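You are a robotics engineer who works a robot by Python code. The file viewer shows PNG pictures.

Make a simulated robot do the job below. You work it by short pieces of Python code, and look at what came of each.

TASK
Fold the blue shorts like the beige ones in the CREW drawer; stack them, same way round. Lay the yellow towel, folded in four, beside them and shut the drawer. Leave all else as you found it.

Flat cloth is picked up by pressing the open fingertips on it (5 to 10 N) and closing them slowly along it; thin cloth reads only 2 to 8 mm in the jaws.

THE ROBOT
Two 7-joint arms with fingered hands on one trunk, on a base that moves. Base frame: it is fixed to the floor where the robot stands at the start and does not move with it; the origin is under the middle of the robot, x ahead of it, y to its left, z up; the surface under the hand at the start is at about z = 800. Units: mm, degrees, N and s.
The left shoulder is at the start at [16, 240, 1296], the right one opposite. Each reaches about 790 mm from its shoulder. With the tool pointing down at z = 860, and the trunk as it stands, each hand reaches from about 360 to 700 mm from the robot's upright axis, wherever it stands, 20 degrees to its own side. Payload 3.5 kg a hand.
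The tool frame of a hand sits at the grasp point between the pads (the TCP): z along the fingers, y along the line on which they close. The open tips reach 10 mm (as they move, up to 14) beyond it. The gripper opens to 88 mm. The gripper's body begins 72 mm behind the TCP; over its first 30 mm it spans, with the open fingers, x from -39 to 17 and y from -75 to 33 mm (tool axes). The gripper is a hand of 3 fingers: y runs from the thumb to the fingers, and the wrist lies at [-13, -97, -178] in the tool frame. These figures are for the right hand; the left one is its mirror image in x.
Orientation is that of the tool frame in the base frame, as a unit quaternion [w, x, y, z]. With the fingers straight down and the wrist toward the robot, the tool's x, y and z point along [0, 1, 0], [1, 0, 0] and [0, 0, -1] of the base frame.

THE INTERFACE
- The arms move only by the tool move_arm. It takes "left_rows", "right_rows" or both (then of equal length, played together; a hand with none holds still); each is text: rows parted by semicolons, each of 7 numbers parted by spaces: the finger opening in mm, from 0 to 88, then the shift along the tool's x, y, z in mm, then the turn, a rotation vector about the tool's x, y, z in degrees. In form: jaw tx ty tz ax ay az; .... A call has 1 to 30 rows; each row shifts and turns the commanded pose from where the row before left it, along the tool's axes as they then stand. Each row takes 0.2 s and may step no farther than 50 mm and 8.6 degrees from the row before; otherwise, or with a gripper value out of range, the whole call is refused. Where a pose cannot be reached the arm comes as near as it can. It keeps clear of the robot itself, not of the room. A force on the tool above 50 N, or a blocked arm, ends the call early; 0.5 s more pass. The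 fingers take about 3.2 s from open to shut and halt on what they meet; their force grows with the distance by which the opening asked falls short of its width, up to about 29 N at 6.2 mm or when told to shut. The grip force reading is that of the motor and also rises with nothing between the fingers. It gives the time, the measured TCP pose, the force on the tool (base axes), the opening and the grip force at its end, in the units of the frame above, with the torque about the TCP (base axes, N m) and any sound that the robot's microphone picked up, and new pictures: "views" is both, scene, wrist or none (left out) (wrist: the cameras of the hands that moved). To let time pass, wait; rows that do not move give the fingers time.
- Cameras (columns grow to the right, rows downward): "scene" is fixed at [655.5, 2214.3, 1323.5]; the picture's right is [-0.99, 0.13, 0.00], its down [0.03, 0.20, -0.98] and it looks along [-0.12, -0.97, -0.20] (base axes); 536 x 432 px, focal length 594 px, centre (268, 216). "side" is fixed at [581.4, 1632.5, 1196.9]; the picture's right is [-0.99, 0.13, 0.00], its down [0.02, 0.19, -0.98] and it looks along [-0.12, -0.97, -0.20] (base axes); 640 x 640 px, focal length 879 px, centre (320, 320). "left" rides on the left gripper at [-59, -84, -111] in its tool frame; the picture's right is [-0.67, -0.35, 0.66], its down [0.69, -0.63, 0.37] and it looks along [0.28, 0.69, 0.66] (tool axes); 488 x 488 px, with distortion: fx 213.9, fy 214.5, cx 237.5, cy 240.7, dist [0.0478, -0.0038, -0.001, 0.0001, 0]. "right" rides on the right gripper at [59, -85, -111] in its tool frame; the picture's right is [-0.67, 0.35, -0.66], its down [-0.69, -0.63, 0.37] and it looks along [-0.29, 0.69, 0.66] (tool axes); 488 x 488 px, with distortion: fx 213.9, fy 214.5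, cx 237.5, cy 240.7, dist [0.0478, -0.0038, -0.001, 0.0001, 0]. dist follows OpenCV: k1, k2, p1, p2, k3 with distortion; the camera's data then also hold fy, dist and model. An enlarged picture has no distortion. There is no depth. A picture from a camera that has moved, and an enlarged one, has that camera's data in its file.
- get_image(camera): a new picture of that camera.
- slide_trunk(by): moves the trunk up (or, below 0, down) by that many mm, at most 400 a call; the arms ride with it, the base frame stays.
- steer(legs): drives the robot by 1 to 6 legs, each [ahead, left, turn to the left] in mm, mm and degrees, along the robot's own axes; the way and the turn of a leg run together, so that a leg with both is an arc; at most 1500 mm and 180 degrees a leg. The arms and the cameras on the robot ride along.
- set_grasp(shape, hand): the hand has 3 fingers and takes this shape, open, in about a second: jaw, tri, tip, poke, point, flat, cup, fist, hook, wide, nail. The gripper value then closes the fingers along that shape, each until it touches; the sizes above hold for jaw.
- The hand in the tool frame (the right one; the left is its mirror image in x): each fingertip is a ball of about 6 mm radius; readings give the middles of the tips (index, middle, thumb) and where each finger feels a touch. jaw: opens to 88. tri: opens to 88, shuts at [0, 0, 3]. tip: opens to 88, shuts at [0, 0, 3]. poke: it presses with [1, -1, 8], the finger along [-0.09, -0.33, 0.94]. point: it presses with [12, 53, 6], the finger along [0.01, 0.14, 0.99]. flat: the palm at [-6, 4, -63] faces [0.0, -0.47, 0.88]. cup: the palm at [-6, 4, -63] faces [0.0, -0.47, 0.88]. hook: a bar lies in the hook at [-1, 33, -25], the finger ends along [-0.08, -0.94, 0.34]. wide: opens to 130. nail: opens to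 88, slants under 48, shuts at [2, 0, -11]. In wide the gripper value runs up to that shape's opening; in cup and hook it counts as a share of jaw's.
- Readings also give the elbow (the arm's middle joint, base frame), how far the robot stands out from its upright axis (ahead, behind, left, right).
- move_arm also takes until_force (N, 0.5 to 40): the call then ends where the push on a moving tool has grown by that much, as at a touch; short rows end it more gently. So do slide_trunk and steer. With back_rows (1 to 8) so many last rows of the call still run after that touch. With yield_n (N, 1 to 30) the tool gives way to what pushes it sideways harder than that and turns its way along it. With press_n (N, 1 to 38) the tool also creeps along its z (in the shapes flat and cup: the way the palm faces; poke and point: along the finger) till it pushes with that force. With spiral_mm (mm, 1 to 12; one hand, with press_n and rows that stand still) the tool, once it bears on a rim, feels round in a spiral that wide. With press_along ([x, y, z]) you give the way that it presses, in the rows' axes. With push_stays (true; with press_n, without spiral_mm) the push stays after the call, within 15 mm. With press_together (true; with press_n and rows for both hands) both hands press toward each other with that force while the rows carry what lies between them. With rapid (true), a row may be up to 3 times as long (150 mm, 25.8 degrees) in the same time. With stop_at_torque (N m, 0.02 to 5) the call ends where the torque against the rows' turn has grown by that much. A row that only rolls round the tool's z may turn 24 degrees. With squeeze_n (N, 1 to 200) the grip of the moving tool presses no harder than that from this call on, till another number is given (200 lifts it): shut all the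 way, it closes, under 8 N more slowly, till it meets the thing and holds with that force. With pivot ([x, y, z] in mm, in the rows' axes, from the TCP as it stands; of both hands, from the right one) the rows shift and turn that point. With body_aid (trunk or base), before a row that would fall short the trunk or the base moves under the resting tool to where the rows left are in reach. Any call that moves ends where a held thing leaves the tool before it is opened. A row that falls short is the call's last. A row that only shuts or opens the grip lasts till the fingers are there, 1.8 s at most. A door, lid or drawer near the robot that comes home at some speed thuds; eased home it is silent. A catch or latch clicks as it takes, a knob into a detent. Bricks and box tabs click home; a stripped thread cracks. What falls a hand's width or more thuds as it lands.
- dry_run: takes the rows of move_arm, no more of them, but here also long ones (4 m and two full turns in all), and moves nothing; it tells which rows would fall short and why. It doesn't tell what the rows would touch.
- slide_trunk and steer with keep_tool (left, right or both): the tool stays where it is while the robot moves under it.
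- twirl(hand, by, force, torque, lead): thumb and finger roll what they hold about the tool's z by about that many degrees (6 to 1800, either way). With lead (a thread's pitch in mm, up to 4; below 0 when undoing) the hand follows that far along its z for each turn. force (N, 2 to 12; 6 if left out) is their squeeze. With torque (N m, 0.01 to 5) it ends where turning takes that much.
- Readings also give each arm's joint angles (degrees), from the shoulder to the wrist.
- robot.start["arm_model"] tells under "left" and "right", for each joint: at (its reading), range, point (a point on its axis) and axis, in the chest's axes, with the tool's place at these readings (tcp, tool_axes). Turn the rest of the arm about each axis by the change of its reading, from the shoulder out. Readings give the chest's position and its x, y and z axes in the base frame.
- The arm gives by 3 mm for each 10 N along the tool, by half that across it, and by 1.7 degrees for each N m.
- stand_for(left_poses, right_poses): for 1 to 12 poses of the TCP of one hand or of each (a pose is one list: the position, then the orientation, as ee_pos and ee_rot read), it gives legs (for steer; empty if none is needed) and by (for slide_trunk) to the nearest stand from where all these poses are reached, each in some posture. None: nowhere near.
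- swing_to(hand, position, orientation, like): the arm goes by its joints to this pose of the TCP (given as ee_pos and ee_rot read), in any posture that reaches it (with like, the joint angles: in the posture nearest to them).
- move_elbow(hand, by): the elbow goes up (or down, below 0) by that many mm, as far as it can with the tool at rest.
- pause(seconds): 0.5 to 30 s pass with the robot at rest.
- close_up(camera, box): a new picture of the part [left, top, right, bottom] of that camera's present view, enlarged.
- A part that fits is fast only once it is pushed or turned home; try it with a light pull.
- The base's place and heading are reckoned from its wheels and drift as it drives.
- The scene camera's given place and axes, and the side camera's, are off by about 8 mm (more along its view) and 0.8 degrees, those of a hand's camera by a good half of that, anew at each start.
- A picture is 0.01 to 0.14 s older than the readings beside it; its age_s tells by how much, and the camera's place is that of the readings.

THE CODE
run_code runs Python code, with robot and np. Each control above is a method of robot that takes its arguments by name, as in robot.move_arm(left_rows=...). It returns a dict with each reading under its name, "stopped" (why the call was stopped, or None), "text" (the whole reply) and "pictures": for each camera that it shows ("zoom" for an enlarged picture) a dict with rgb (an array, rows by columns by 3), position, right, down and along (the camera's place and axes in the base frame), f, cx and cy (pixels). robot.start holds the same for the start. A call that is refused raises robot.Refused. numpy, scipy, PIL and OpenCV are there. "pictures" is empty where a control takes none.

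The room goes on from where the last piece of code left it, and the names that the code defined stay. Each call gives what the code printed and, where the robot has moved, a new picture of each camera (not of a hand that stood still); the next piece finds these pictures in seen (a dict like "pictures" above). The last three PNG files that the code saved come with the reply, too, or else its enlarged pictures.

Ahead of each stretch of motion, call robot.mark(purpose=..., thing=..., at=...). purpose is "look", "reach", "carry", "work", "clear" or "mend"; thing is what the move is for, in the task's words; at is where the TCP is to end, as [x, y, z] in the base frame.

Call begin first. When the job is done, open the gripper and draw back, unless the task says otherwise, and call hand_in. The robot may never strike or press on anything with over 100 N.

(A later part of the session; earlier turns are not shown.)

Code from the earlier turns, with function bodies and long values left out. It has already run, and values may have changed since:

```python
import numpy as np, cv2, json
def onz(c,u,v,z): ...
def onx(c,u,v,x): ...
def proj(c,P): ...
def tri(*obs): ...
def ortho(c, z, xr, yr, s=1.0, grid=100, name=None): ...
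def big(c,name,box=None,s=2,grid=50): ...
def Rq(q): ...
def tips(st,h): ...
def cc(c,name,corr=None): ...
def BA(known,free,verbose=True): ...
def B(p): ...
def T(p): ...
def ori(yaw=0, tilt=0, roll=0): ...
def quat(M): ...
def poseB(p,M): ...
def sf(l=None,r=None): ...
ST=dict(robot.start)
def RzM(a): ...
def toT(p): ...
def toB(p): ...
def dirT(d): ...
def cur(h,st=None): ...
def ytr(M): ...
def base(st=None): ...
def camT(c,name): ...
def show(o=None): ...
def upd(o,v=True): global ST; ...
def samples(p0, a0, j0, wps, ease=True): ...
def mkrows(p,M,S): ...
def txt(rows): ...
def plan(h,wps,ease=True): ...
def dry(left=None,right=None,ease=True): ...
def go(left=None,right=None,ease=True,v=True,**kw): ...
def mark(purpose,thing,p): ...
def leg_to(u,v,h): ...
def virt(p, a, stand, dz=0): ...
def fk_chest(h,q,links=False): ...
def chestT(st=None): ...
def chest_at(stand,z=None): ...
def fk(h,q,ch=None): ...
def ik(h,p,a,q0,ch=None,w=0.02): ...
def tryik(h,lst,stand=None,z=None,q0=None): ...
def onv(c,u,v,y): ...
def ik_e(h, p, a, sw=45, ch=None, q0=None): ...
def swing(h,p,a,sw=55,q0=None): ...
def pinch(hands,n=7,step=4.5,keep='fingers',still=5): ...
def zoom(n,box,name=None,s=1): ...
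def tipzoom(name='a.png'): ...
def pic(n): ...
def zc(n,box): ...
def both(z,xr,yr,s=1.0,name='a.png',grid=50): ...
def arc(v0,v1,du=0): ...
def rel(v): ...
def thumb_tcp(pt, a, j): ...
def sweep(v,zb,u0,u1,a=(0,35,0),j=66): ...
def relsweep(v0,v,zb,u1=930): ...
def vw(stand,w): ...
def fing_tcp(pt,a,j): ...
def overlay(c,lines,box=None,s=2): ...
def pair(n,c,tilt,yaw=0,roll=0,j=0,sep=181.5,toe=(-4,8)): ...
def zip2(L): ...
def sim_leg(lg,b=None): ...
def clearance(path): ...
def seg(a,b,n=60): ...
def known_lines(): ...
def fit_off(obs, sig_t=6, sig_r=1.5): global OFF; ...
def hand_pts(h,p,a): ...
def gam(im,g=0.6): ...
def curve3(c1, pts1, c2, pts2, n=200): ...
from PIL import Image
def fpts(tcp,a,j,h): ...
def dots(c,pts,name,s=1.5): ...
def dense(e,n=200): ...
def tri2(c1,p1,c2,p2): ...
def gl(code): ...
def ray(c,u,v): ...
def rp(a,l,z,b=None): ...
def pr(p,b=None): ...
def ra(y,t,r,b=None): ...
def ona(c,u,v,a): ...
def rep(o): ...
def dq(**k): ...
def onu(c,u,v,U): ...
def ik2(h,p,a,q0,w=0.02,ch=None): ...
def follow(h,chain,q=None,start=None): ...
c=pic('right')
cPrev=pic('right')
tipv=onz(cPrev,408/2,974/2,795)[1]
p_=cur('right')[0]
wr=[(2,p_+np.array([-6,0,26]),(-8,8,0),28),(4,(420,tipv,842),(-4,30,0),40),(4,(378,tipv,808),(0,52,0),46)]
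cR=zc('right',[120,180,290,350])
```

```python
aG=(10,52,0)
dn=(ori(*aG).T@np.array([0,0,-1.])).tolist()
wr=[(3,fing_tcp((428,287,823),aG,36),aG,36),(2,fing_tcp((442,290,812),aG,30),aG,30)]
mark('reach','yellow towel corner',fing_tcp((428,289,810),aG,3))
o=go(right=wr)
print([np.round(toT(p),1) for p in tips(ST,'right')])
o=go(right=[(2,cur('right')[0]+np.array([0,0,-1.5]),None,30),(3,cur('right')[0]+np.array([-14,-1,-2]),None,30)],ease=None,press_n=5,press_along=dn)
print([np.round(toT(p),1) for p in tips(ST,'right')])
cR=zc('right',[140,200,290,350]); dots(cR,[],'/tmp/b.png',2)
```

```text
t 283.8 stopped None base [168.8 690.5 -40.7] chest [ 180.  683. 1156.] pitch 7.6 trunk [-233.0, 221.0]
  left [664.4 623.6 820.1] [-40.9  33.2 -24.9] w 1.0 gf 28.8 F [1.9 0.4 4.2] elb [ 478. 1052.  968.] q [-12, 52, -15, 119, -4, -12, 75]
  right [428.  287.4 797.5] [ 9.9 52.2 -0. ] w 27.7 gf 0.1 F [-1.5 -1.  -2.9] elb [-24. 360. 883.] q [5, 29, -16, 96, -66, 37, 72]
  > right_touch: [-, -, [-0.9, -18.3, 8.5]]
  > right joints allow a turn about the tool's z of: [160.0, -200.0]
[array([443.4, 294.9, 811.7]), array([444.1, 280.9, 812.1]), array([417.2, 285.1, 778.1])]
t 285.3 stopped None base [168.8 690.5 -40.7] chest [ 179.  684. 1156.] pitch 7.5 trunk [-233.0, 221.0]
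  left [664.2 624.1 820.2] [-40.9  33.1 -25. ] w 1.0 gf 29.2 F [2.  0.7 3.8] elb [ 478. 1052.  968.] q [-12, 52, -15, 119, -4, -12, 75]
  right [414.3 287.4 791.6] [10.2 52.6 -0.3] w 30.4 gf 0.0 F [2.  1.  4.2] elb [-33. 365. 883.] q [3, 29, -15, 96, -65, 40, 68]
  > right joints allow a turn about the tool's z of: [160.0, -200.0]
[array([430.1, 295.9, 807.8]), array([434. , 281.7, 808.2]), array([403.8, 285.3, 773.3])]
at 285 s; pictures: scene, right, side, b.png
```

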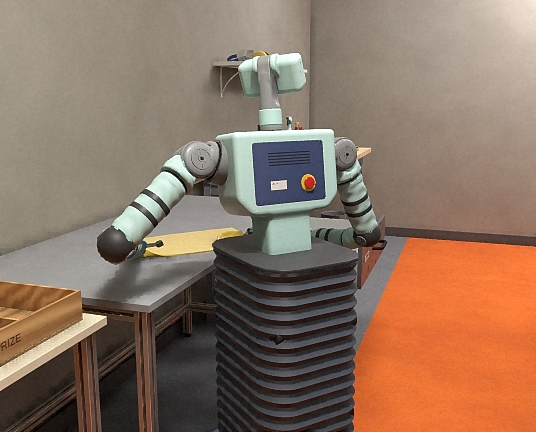

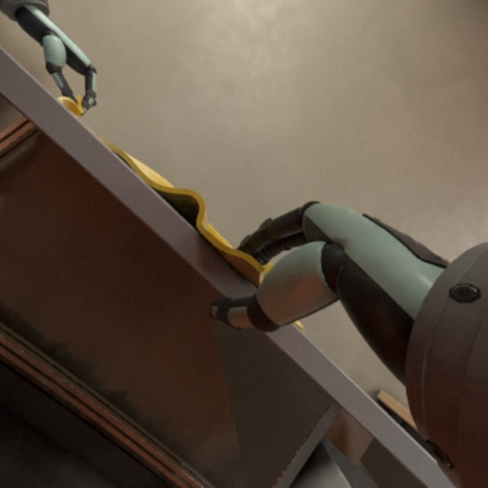

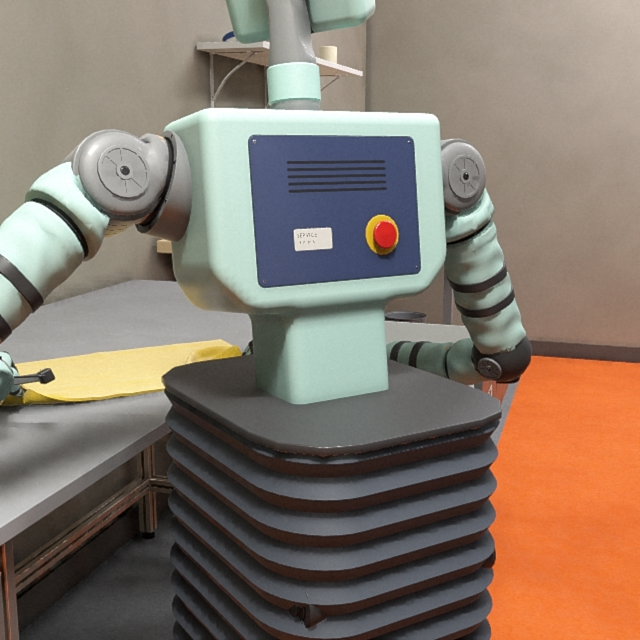

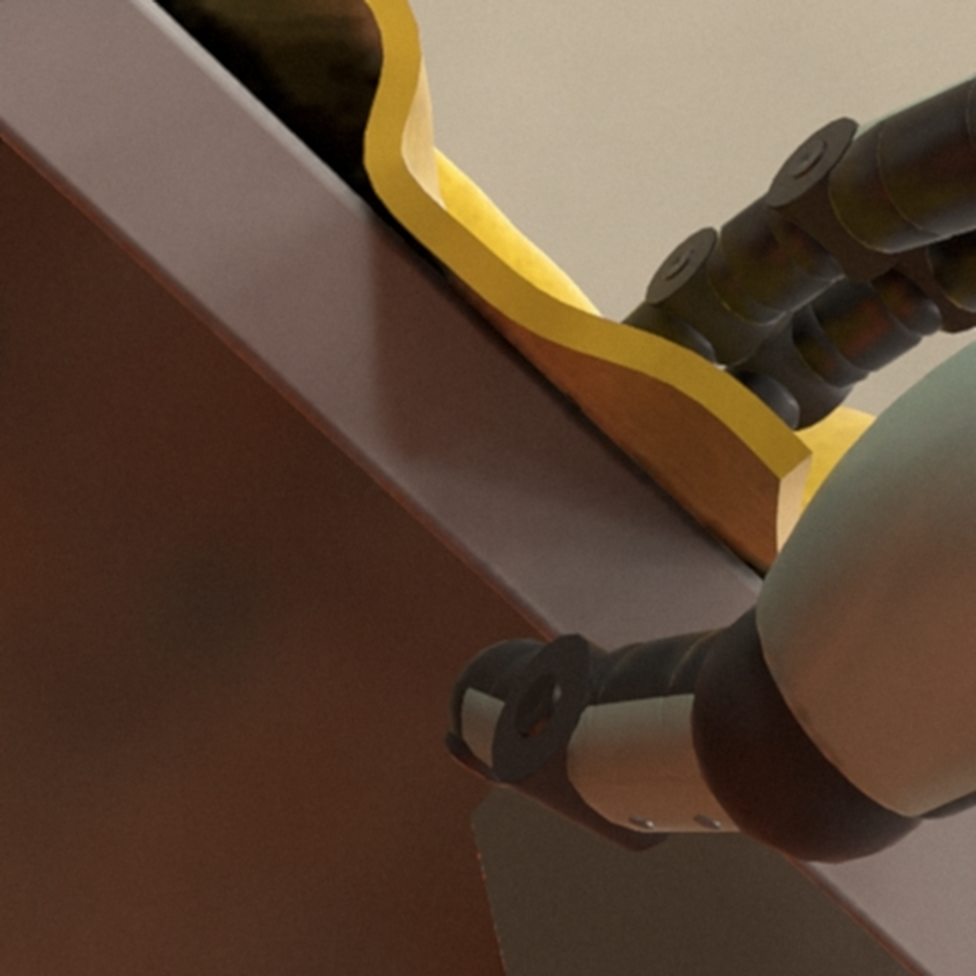

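```python
f0=np.array((431.5,289,807.0)); f1=np.array((425,288,811))
wr=[]
for i in range(1,7):
    f_=i/6; j=30*(1-f_)
    wr.append((1,fing_tcp(f0+(f1-f0)*f_**1.5,aG,max(j,3)),aG,j))
wr.append((2,None,None,0))
o=go(right=wr,ease=None)
print([np.round(toT(p),1) for p in tips(ST,'right')])
cR=zc('right',[160,210,290,340]); dots(cR,[],'/tmp/b.png',2)
```

```text
t 287.4 stopped None base [168.8 690.5 -40.7] chest [ 179.  683. 1156.] pitch 7.6 trunk [-233.0, 221.0]
  left [664.1 623.5 820.3] [-40.9  33.2 -24.9] w 1.0 gf 28.6 F [1.6 1.5 4.1] elb [ 478. 1052.  968.] q [-12, 52, -15, 119, -4, -12, 75]
  right [417.4 285.7 803.9] [ 9.5 51.5  0.5] w 1.7 gf 5.3 F [-0.8 -1.4 -1.5] elb [-36. 354. 889.] q [4, 31, -16, 99, -66, 36, 74]
  > left_mean force: [2.12, 0.39, 4.03]
  > right_mean force: [-0.84, -0.42, -1.12]
  > right_touch: [-, -, [-0.8, -0.2, 8.2]]
  > right joints allow a turn about the tool's z of: [160.0, -200.0]
[array([431.8, 292.9, 819.6]), array([428.7, 278.2, 808.8]), array([417.8, 285.8, 799.5])]
at 288 s; pictures: scene, right, side, b.png
```

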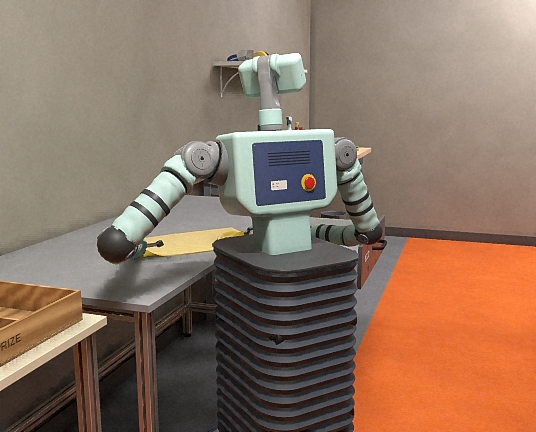

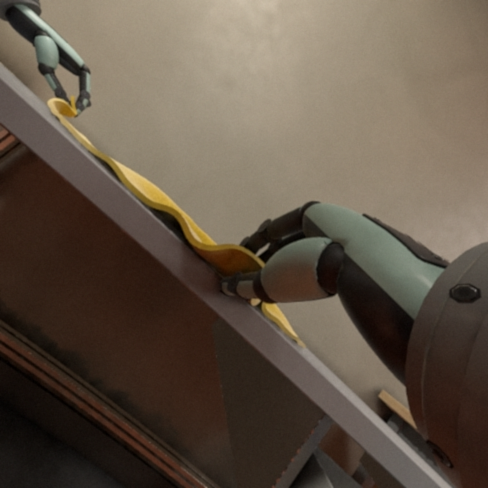

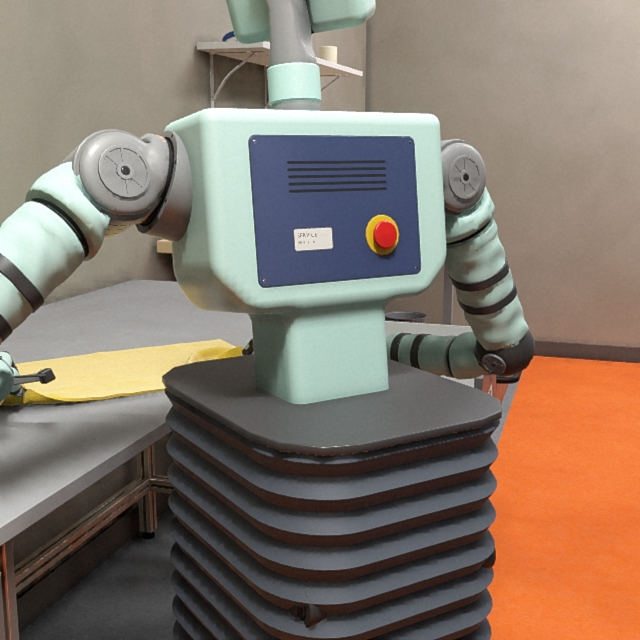

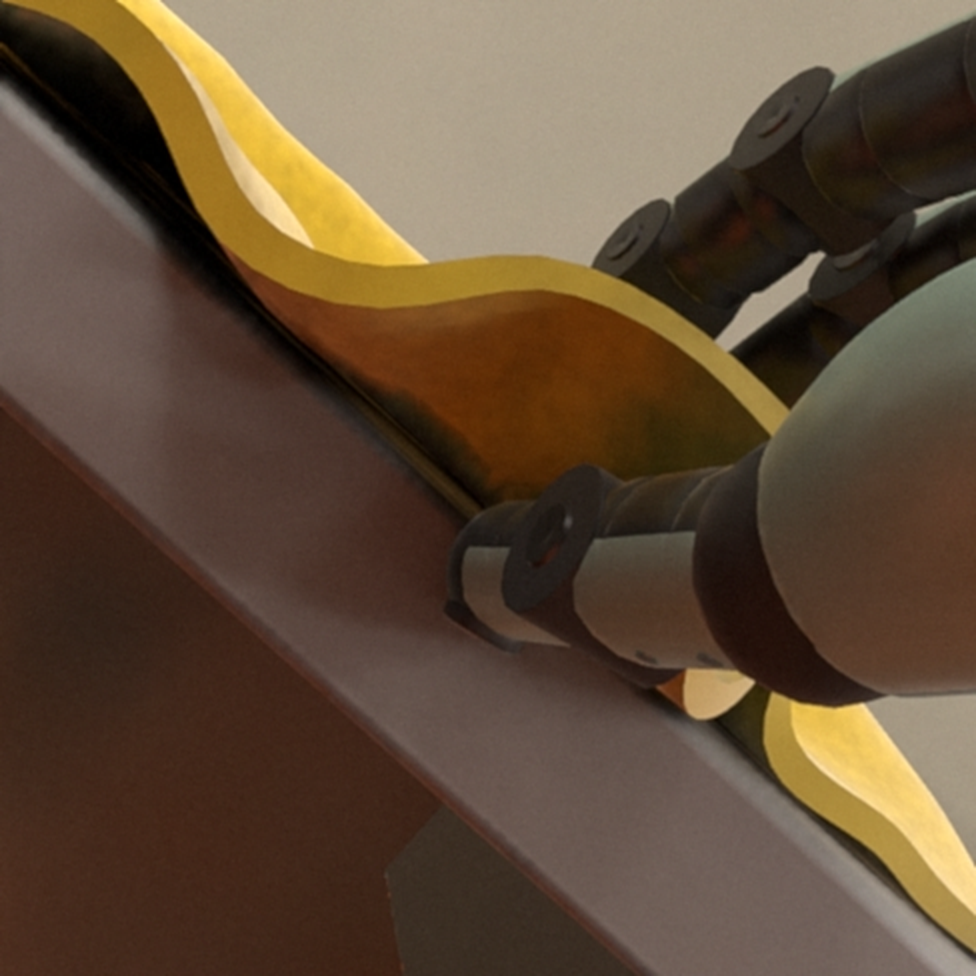

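```python
o=go(right=[(2,cur('right')[0]+np.array([-3,0,3]),None,0),(3,None,None,0)],ease=None)
print([np.round(toT(p),1) for p in tips(ST,'right')])
cR=zc('right',[160,210,290,340]); dots(cR,[],'/tmp/b.png',2)
```

```text
t 289.0 stopped None base [168.8 690.5 -40.7] chest [ 179.  684. 1156.] pitch 7.6 trunk [-233.0, 221.0]
  left [664.2 623.6 820.3] [-40.9  33.2 -24.9] w 1.0 gf 29.1 F [1.4 1.2 4.2] elb [ 478. 1052.  968.] q [-12, 52, -15, 119, -4, -12, 75]
  right [414.8 286.1 807.2] [ 9.6 51.4  0.4] w 0.0 gf 15.4 F [ 0.5 -1.  -0.9] elb [-39. 353. 891.] q [3, 32, -16, 100, -66, 36, 75]
  > left_mean force: [1.83, 0.56, 4.24]
  > right_mean force: [0.31, -1.29, -1.17]
  > right joints allow a turn about the tool's z of: [160.0, -200.0]
[array([424.6, 293.2, 818.1]), array([426.3, 277.8, 808.7]), array([415.7, 287.1, 803.7])]
at 289 s; pictures: scene, right, side, b.png
```

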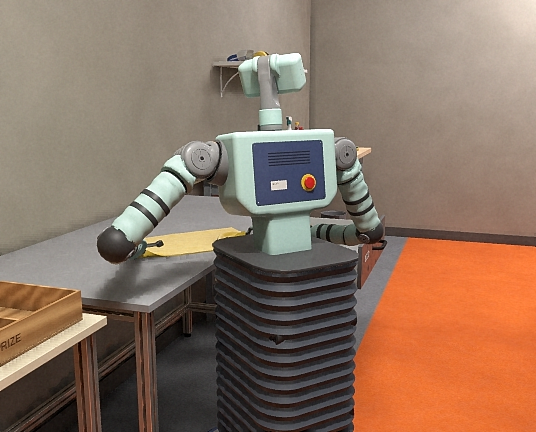

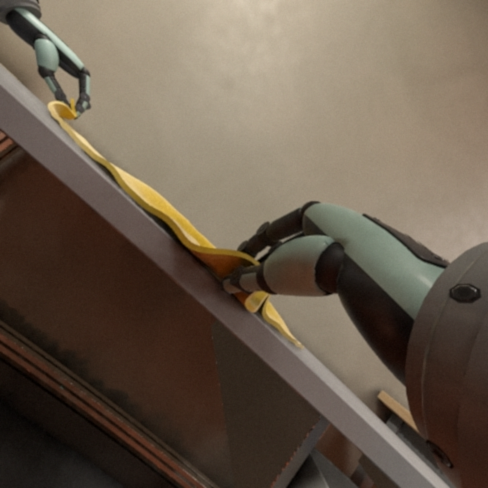

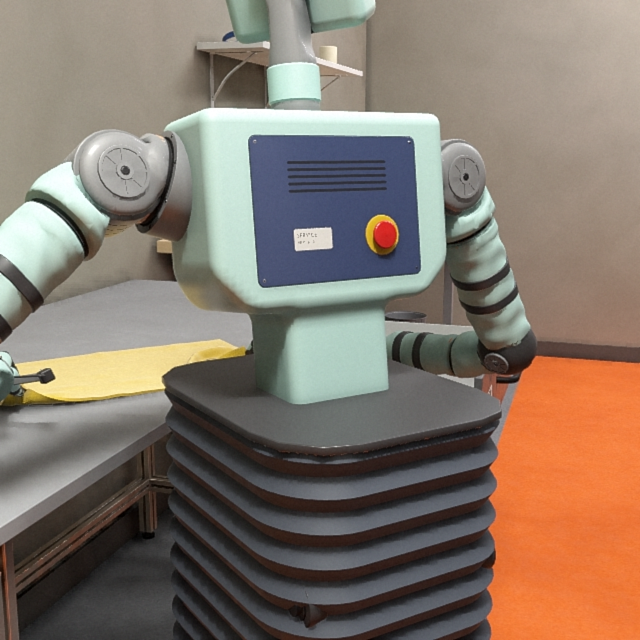

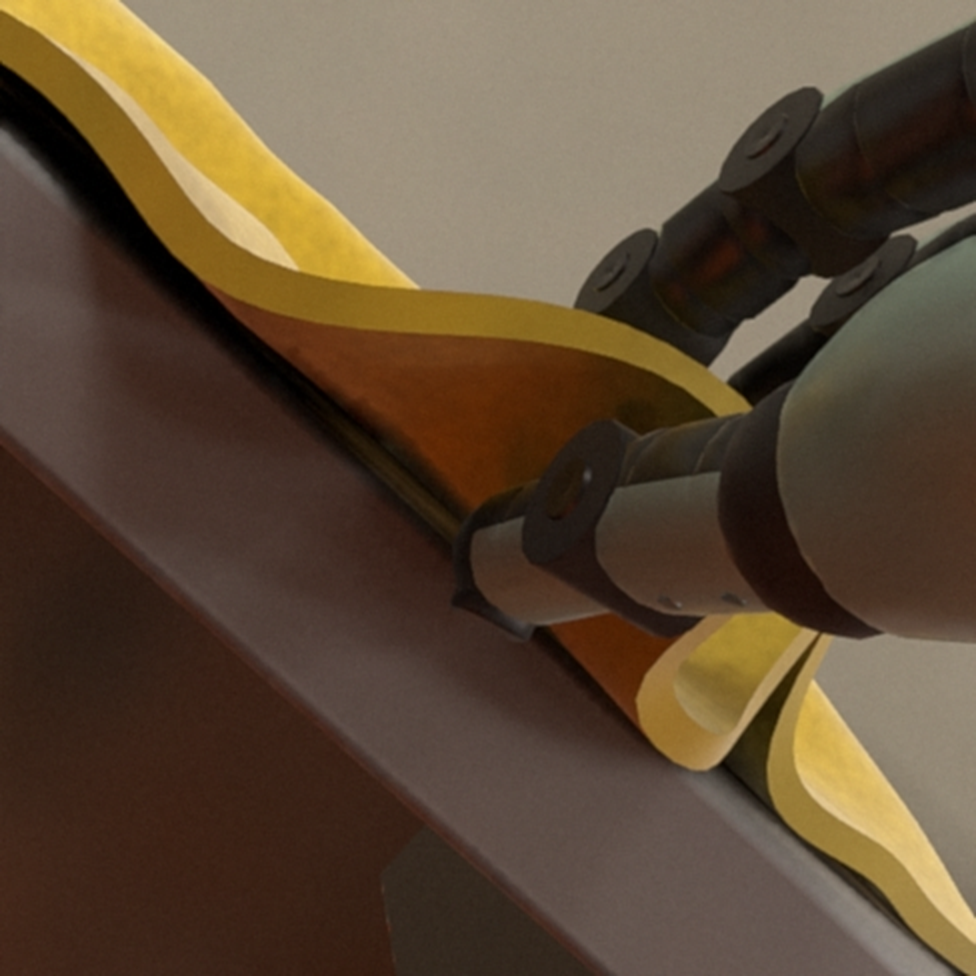

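```python
print('D',pr(onz(cPrev,405/2,22/2,804)), [np.round(pr(onz(cPrev,u/2,v/2,804))) for u,v in ((370,0),(415,60),(480,190),(550,330),(585,410),(705,665))])
cC=zc('scene',[120,205,260,275]); dots(cC,[],'/tmp/a.png',1.8)
cS=zc('side',[0,290,260,450]); dots(cS,[],'/tmp/c.png',1.5)
print(pr(cur('right')[0]),pr(cur('left')[0]))
```

```text
D [695.64482325 346.08030697 804.        ] [array([653., 329., 804.]), array([682., 298., 804.]), array([690., 181., 804.]), array([695.,  59., 804.]), array([689.,  -8., 804.]), array([ 679., -186.,  804.])]
[ 450.14111266 -146.36522366  807.2       ] [419.30752643 272.12226714 820.3       ]
at 289 s; pictures: a.png, c.png
```

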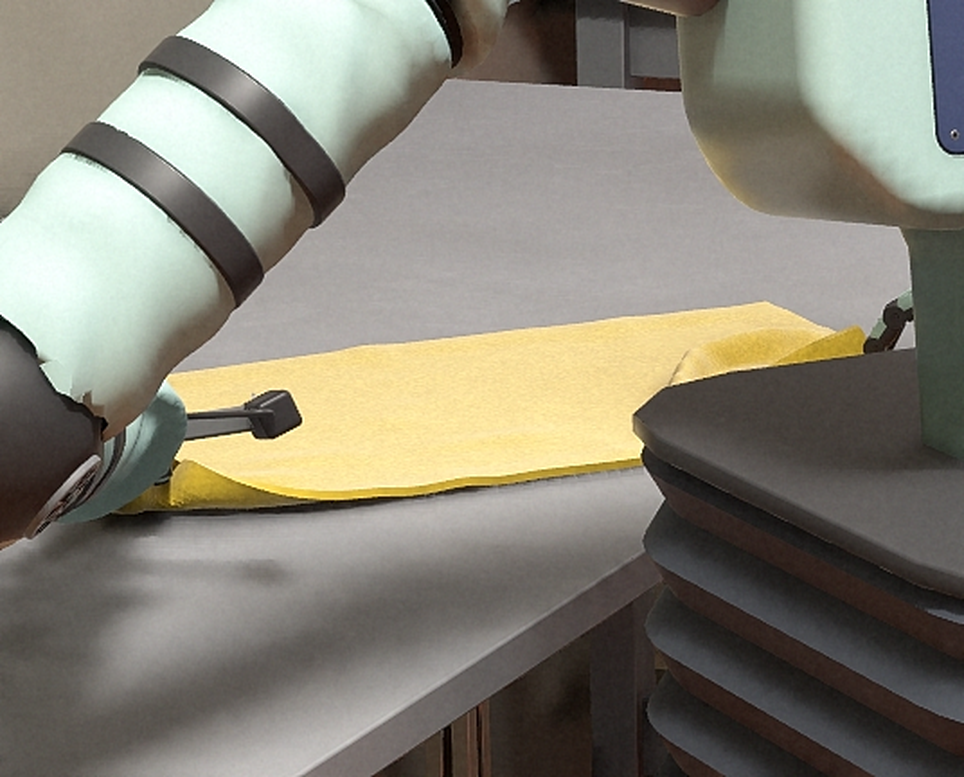

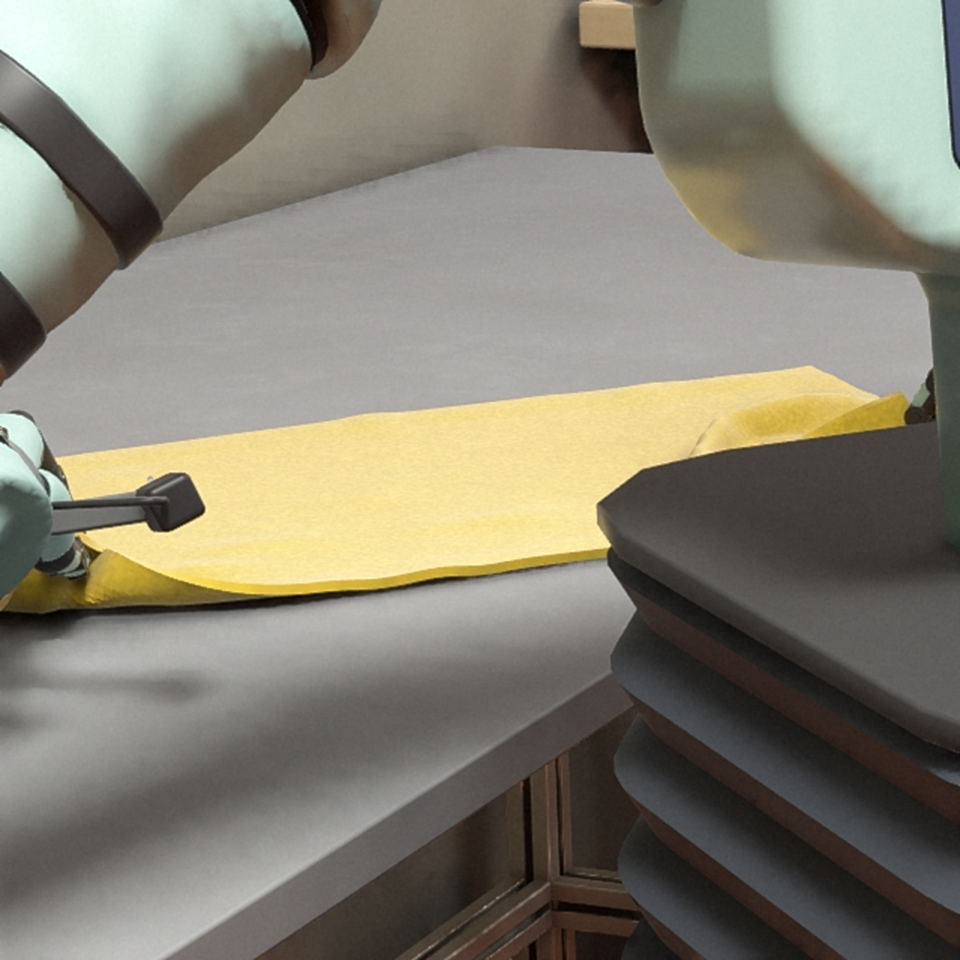

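```python
wl=[(3,rp(416,274,830),ra(0,32,-26),0),(4,rp(440,275,880),ra(0,26,-28),0),(4,rp(520,276,912),ra(0,12,-32),0),(5,rp(620,276,890),ra(0,-2,-35),0)]
wr=[(3,rp(418,-157,826),ra(38,48,6),0),(4,rp(442,-157,878),ra(20,33,18),0),(4,rp(522,-157,910),ra(6,15,28),0),(5,rp(622,-157,888),ra(0,-2,33),0)]
print(dq(left=wl+[(4,rp(672,276,822),ra(0,-12,-35),0)],right=wr+[(4,rp(668,-157,822),ra(0,-12,33),0)]))
o=dry(left=wl,right=wr)
```

```text
OK
left 16 max step 25.0 4.1
right 16 max step 25.0 6.0
every row is in reach
left fingertips at the last pose, as now bent (base frame): [[946.0, 81.0, 890.0], [955.0, 94.0, 884.0], [947.0, 88.0, 892.0]]
right fingertips at the last pose, as now bent (base frame): [[559.0, -93.0, 888.0], [546.0, -90.0, 876.0], [550.0, -78.0, 885.0]]
at 289 s; pictures: scene, side
```

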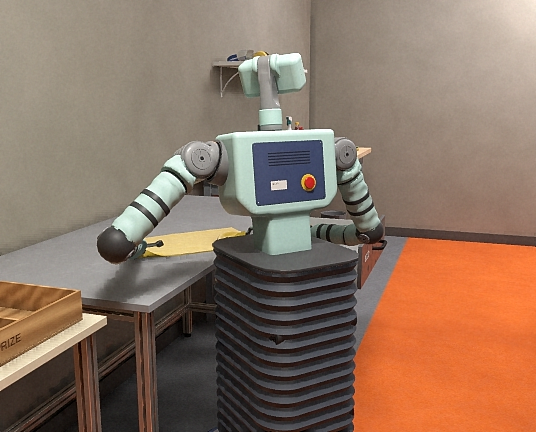

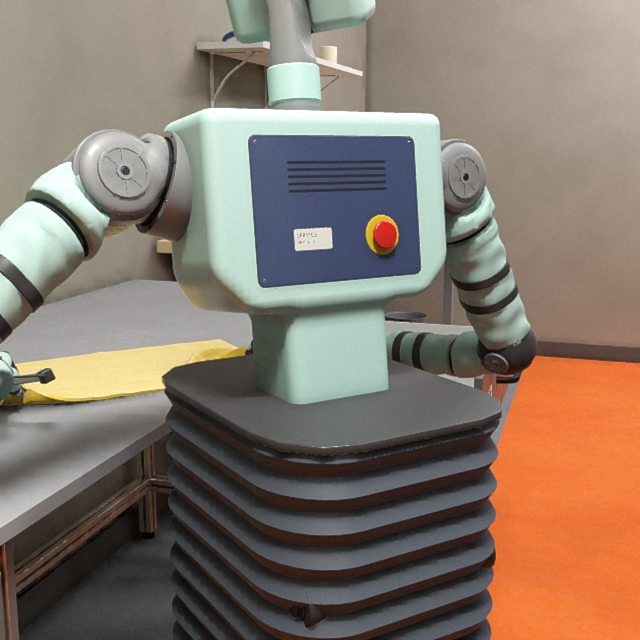

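```python
wl=[(4,rp(414,274,826),ra(0,32,-26),0),(4,rp(436,275,878),ra(0,26,-28),0),(4,rp(516,276,912),ra(0,12,-32),0),(5,rp(620,276,890),ra(0,-2,-35),0)]
wr=[(4,rp(407,-160,820),ra(38,48,6),0),(4,rp(433,-159,875),ra(20,33,18),0),(4,rp(515,-158,910),ra(6,15,28),0),(5,rp(620,-158,888),ra(0,-2,33),0)]
mark('work','yellow towel: first fold',rp(670,276,822))
o=go(left=wl,right=wr)
for n in ('left','right'):
    c=pic(n); Image.fromarray(c['rgb']).resize((976,976),Image.LANCZOS).save(f'/tmp/{n}.png')
cC=zc('scene',[80,180,260,290]); dots(cC,[],'/tmp/a.png',1.8)
```

```text
t 294.0 stopped None base [168.8 690.5 -40.7] chest [ 182.  681. 1156.] pitch 7.7 trunk [-233.0, 221.0]
  left [820.2 496.6 889.6] [-40.7  -1.8 -35.1] w 1.0 gf 29.0 F [0. 0. 1.] elb [ 672.  876. 1118.] q [64, 68, -68, 77, 119, -33, 27]
  right [535.3 166.  887. ] [-40.5  -1.7  33.1] w 0.0 gf 28.8 F [ 0.9 -0.2  0. ] elb [ 146.  173. 1182.] q [90, 59, -105, 85, 88, -14, 70]
  > left joints allow a turn about the tool's z of: [60.0, -110.0]
  > right joints allow a turn about the tool's z of: [110.0, 0.0]
at 294 s; pictures: scene, right, left, side, left.png, right.png, a.png
```

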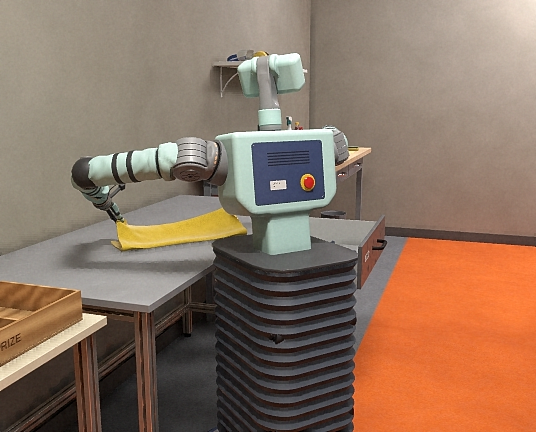

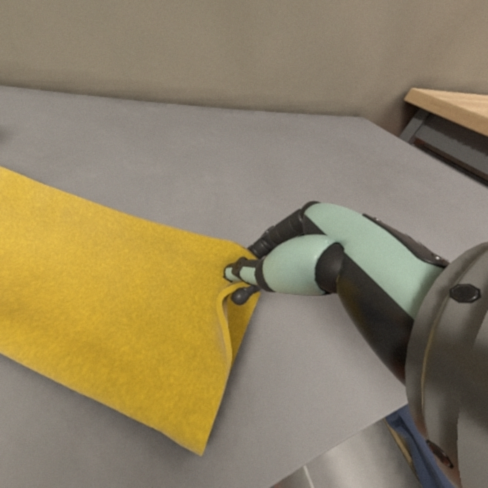

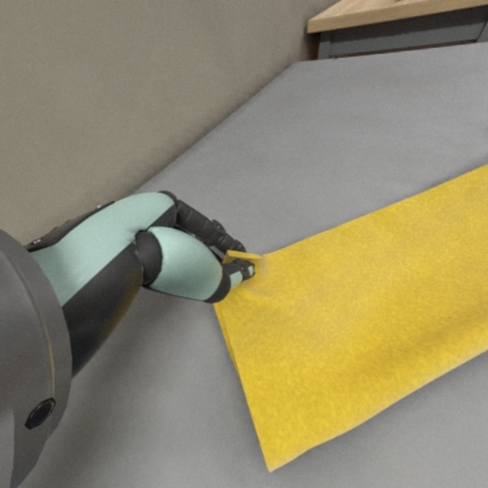

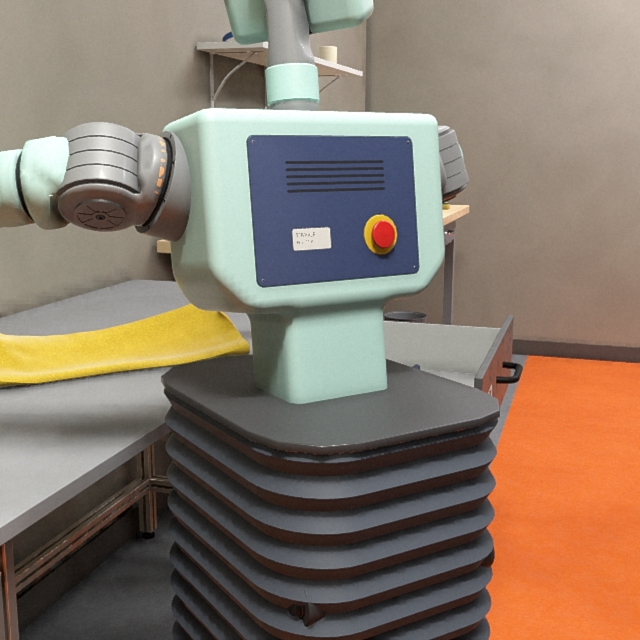

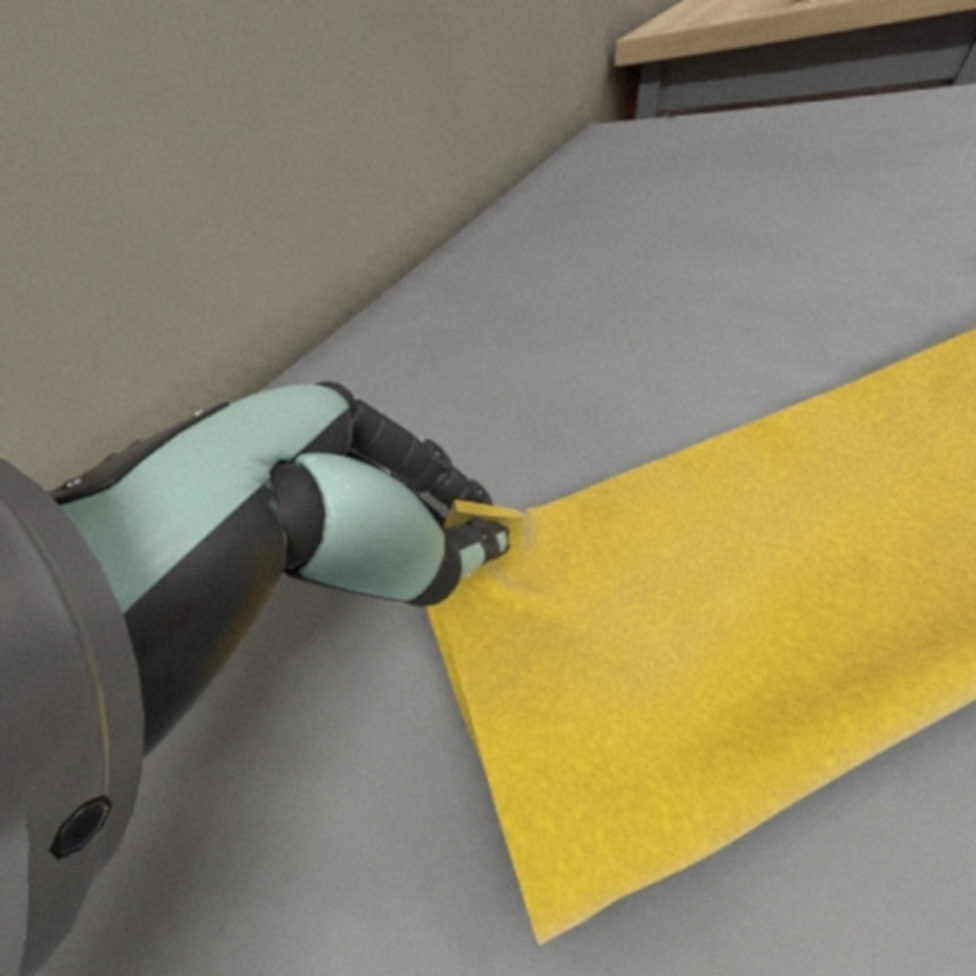

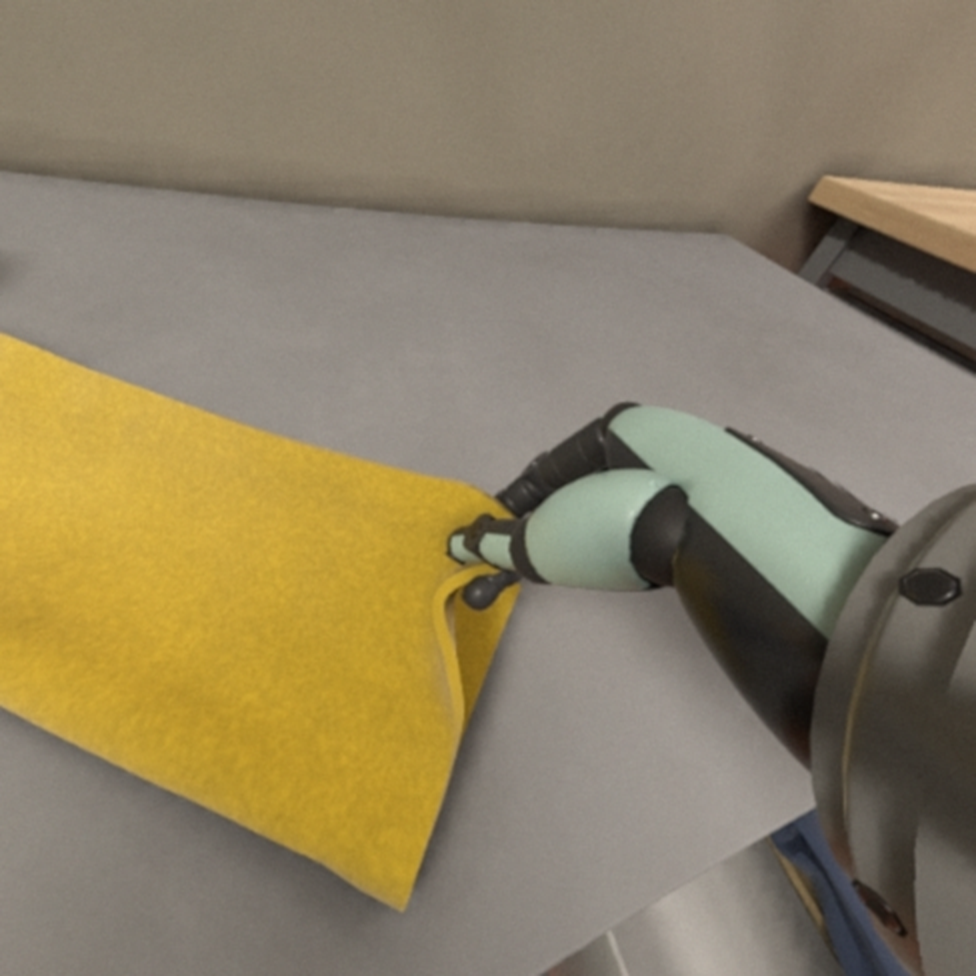

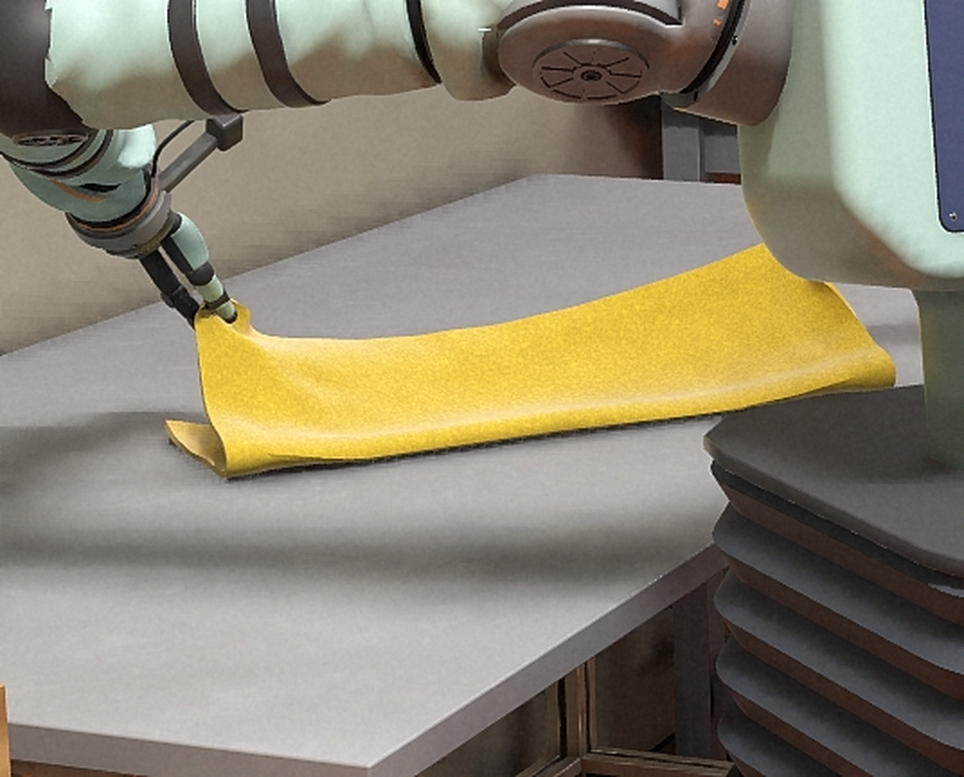

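```python
cL=pic('left'); cR=pic('right')
for z in (804,812,820): print('D',z,pr(onz(cC,166/1.8,420/1.8,z)))
print('fold left',pr(onz(cC,228/1.8,476/1.8,802)),pr(onz(cL,540/2,943/2,812)))
print('fold right',pr(onz(cR,403/2,910/2,812)))
print('left lower edge',[np.round(pr(onz(cL,u/2,v/2,804))) for u,v in ((427,610),(450,680),(475,740))])
print('right lower edge',[np.round(pr(onz(cR,u/2,v/2,804))) for u,v in ((520,592),(490,670),(462,738))])
cLz=zc('left',[180,210,300,330]); dots(cLz,[],'/tmp/b.png',1.8)
cRz=zc('right',[190,220,310,340]); dots(cRz,[],'/tmp/c.png',1.8)
cCz=zc('scene',[100,205,150,260]); dots(cCz,[],'/tmp/a.png',1.8)
print([np.round(pr(toT(p)),1) for p in tips(ST,'right')],[np.round(pr(toT(p)),1) for p in tips(ST,'left')])
```

```text
D 804 [709.59161097 297.78727247 804.        ]
D 812 [677.01067295 306.92971753 812.        ]
D 820 [644.42973493 316.0721626  820.        ]
fold left [547.72882368 305.1982228  802.        ] [531.13140787 306.55252765 812.        ]
fold right [ 537.09303052 -181.54013056  812.        ]
left lower edge [array([658., 310., 804.]), array([619., 309., 804.]), array([592., 307., 804.])]
right lower edge [array([ 670., -185.,  804.]), array([ 623., -183.,  804.]), array([ 592., -182.,  804.])]
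[array([ 635. , -157.6,  884.4]), array([ 612.4, -166.4,  882.9]), array([ 625.4, -154.3,  889. ])] [array([629.6, 272.1, 890.1]), array([622. , 284.8, 883.2]), array([624.7, 275.4, 891.7])]
at 294 s; pictures: b.png, c.png, a.png
```

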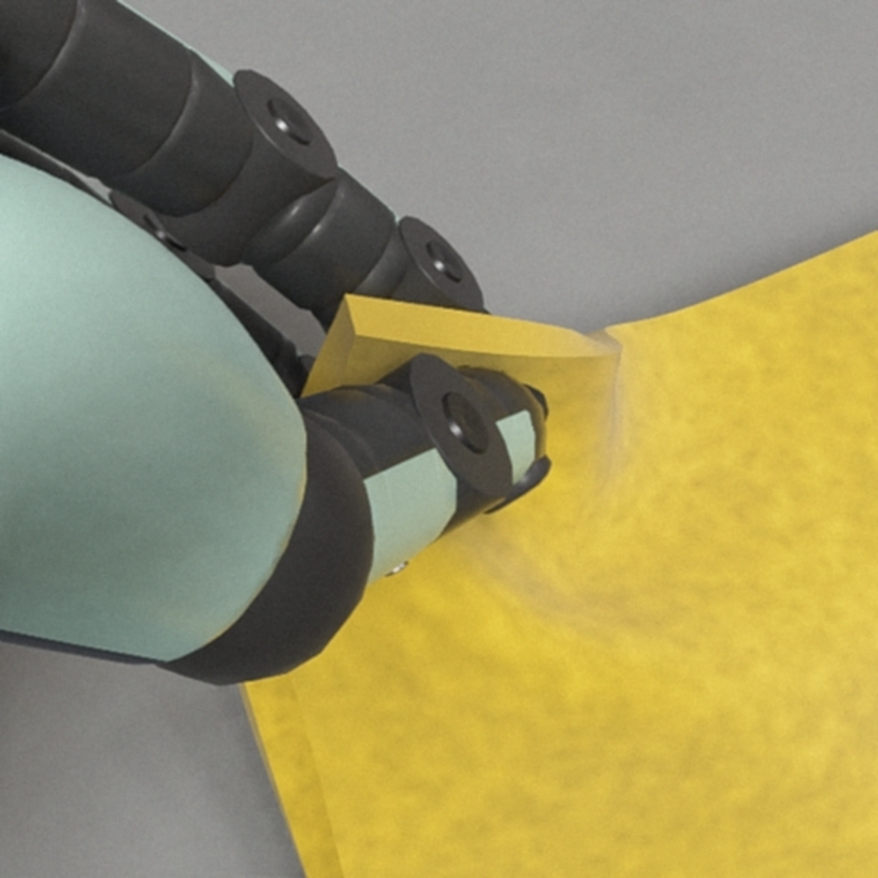

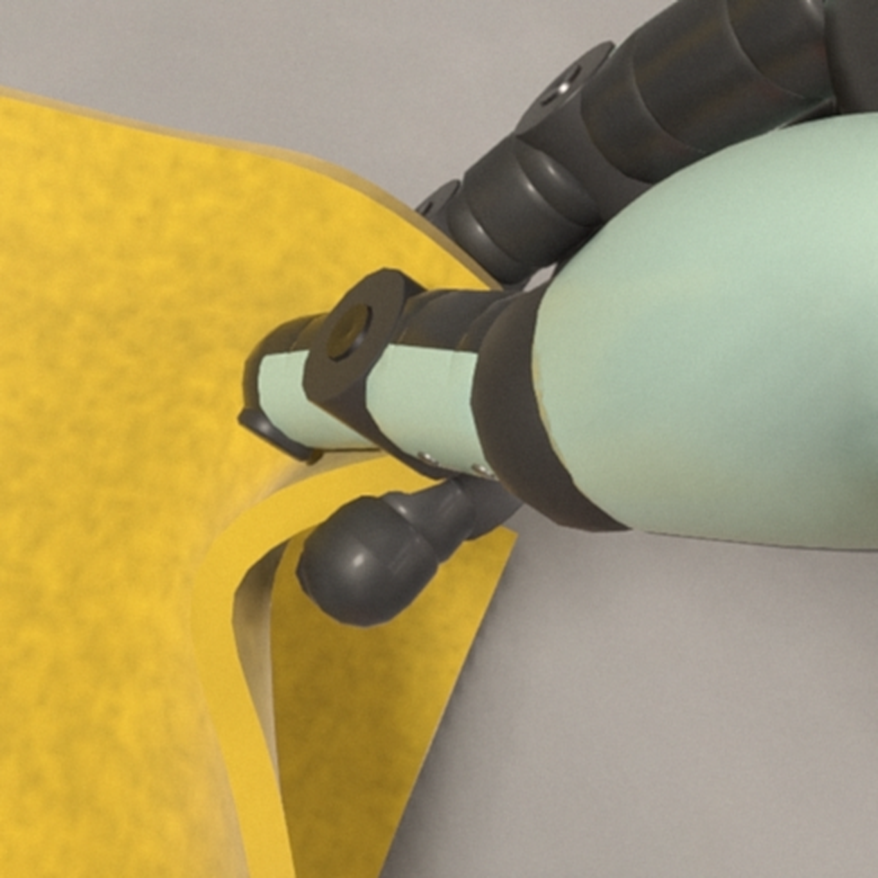

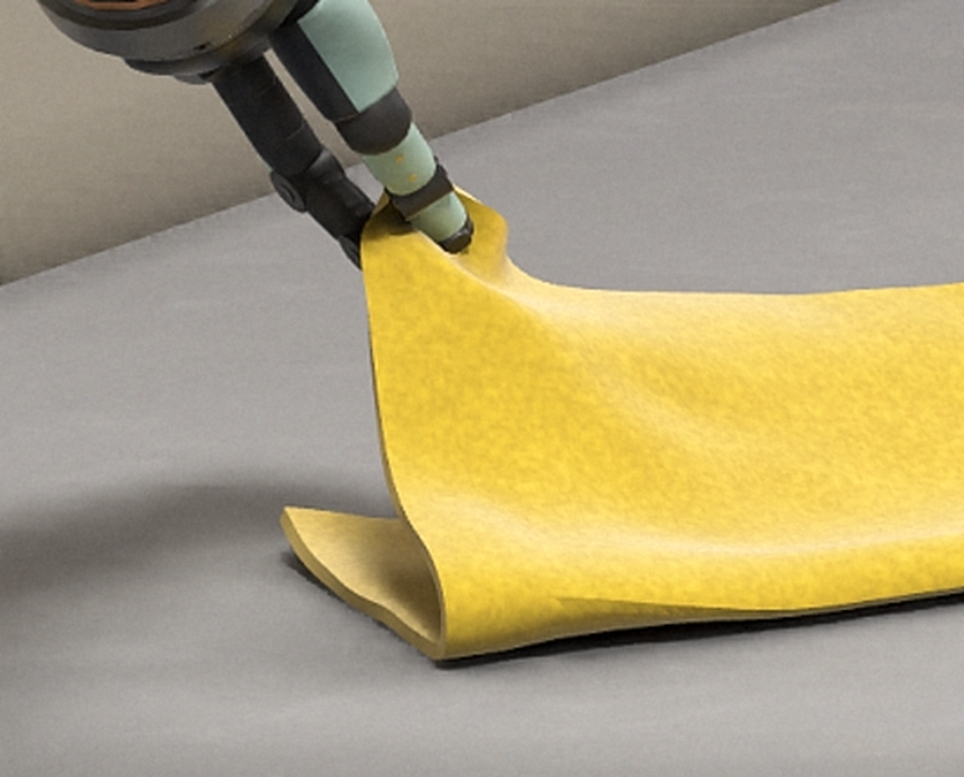

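```python
wl=[(3,rp(652,282,852),ra(0,-6,-35),0),(3,rp(659,286,822),ra(0,-9,-35),0)]
wr=[(3,rp(653,-162,851),ra(0,-6,33),0),(3,rp(660,-165,822),ra(0,-9,33),0)]
print(dq(left=wl,right=wr))
o=go(left=wl,right=wr)
cL=zc('left',[150,130,420,400]); dots(cL,[],'/tmp/b.png',1.8)
cR=zc('right',[70,130,340,400]); dots(cR,[],'/tmp/c.png',1.8)
cC=zc('scene',[95,200,255,280]); dots(cC,[],'/tmp/a.png',2)
```

```text
OK
t 296.0 stopped None base [168.8 690.5 -40.7] chest [ 182.  681. 1156.] pitch 7.7 trunk [-233.0, 221.0]
  left [854.7 478.3 821.7] [-40.3  -9.4 -34.8] w 1.0 gf 28.6 F [-0.2 -0.1  1. ] elb [ 664.  794. 1066.] q [64, 49, -63, 45, 130, -50, 14]
  right [560.6 136.1 822.1] [-41.   -9.3  32.7] w 0.0 gf 29.2 F [0.5 0.4 1.3] elb [ 184.  193. 1098.] q [76, 45, -86, 58, 121, -32, 35]
  > left joints allow a turn about the tool's z of: [20.0, -60.0]
  > right joints allow a turn about the tool's z of: [70.0, -40.0]
at 296 s; pictures: scene, right, left, side, b.png, c.png, a.png
```

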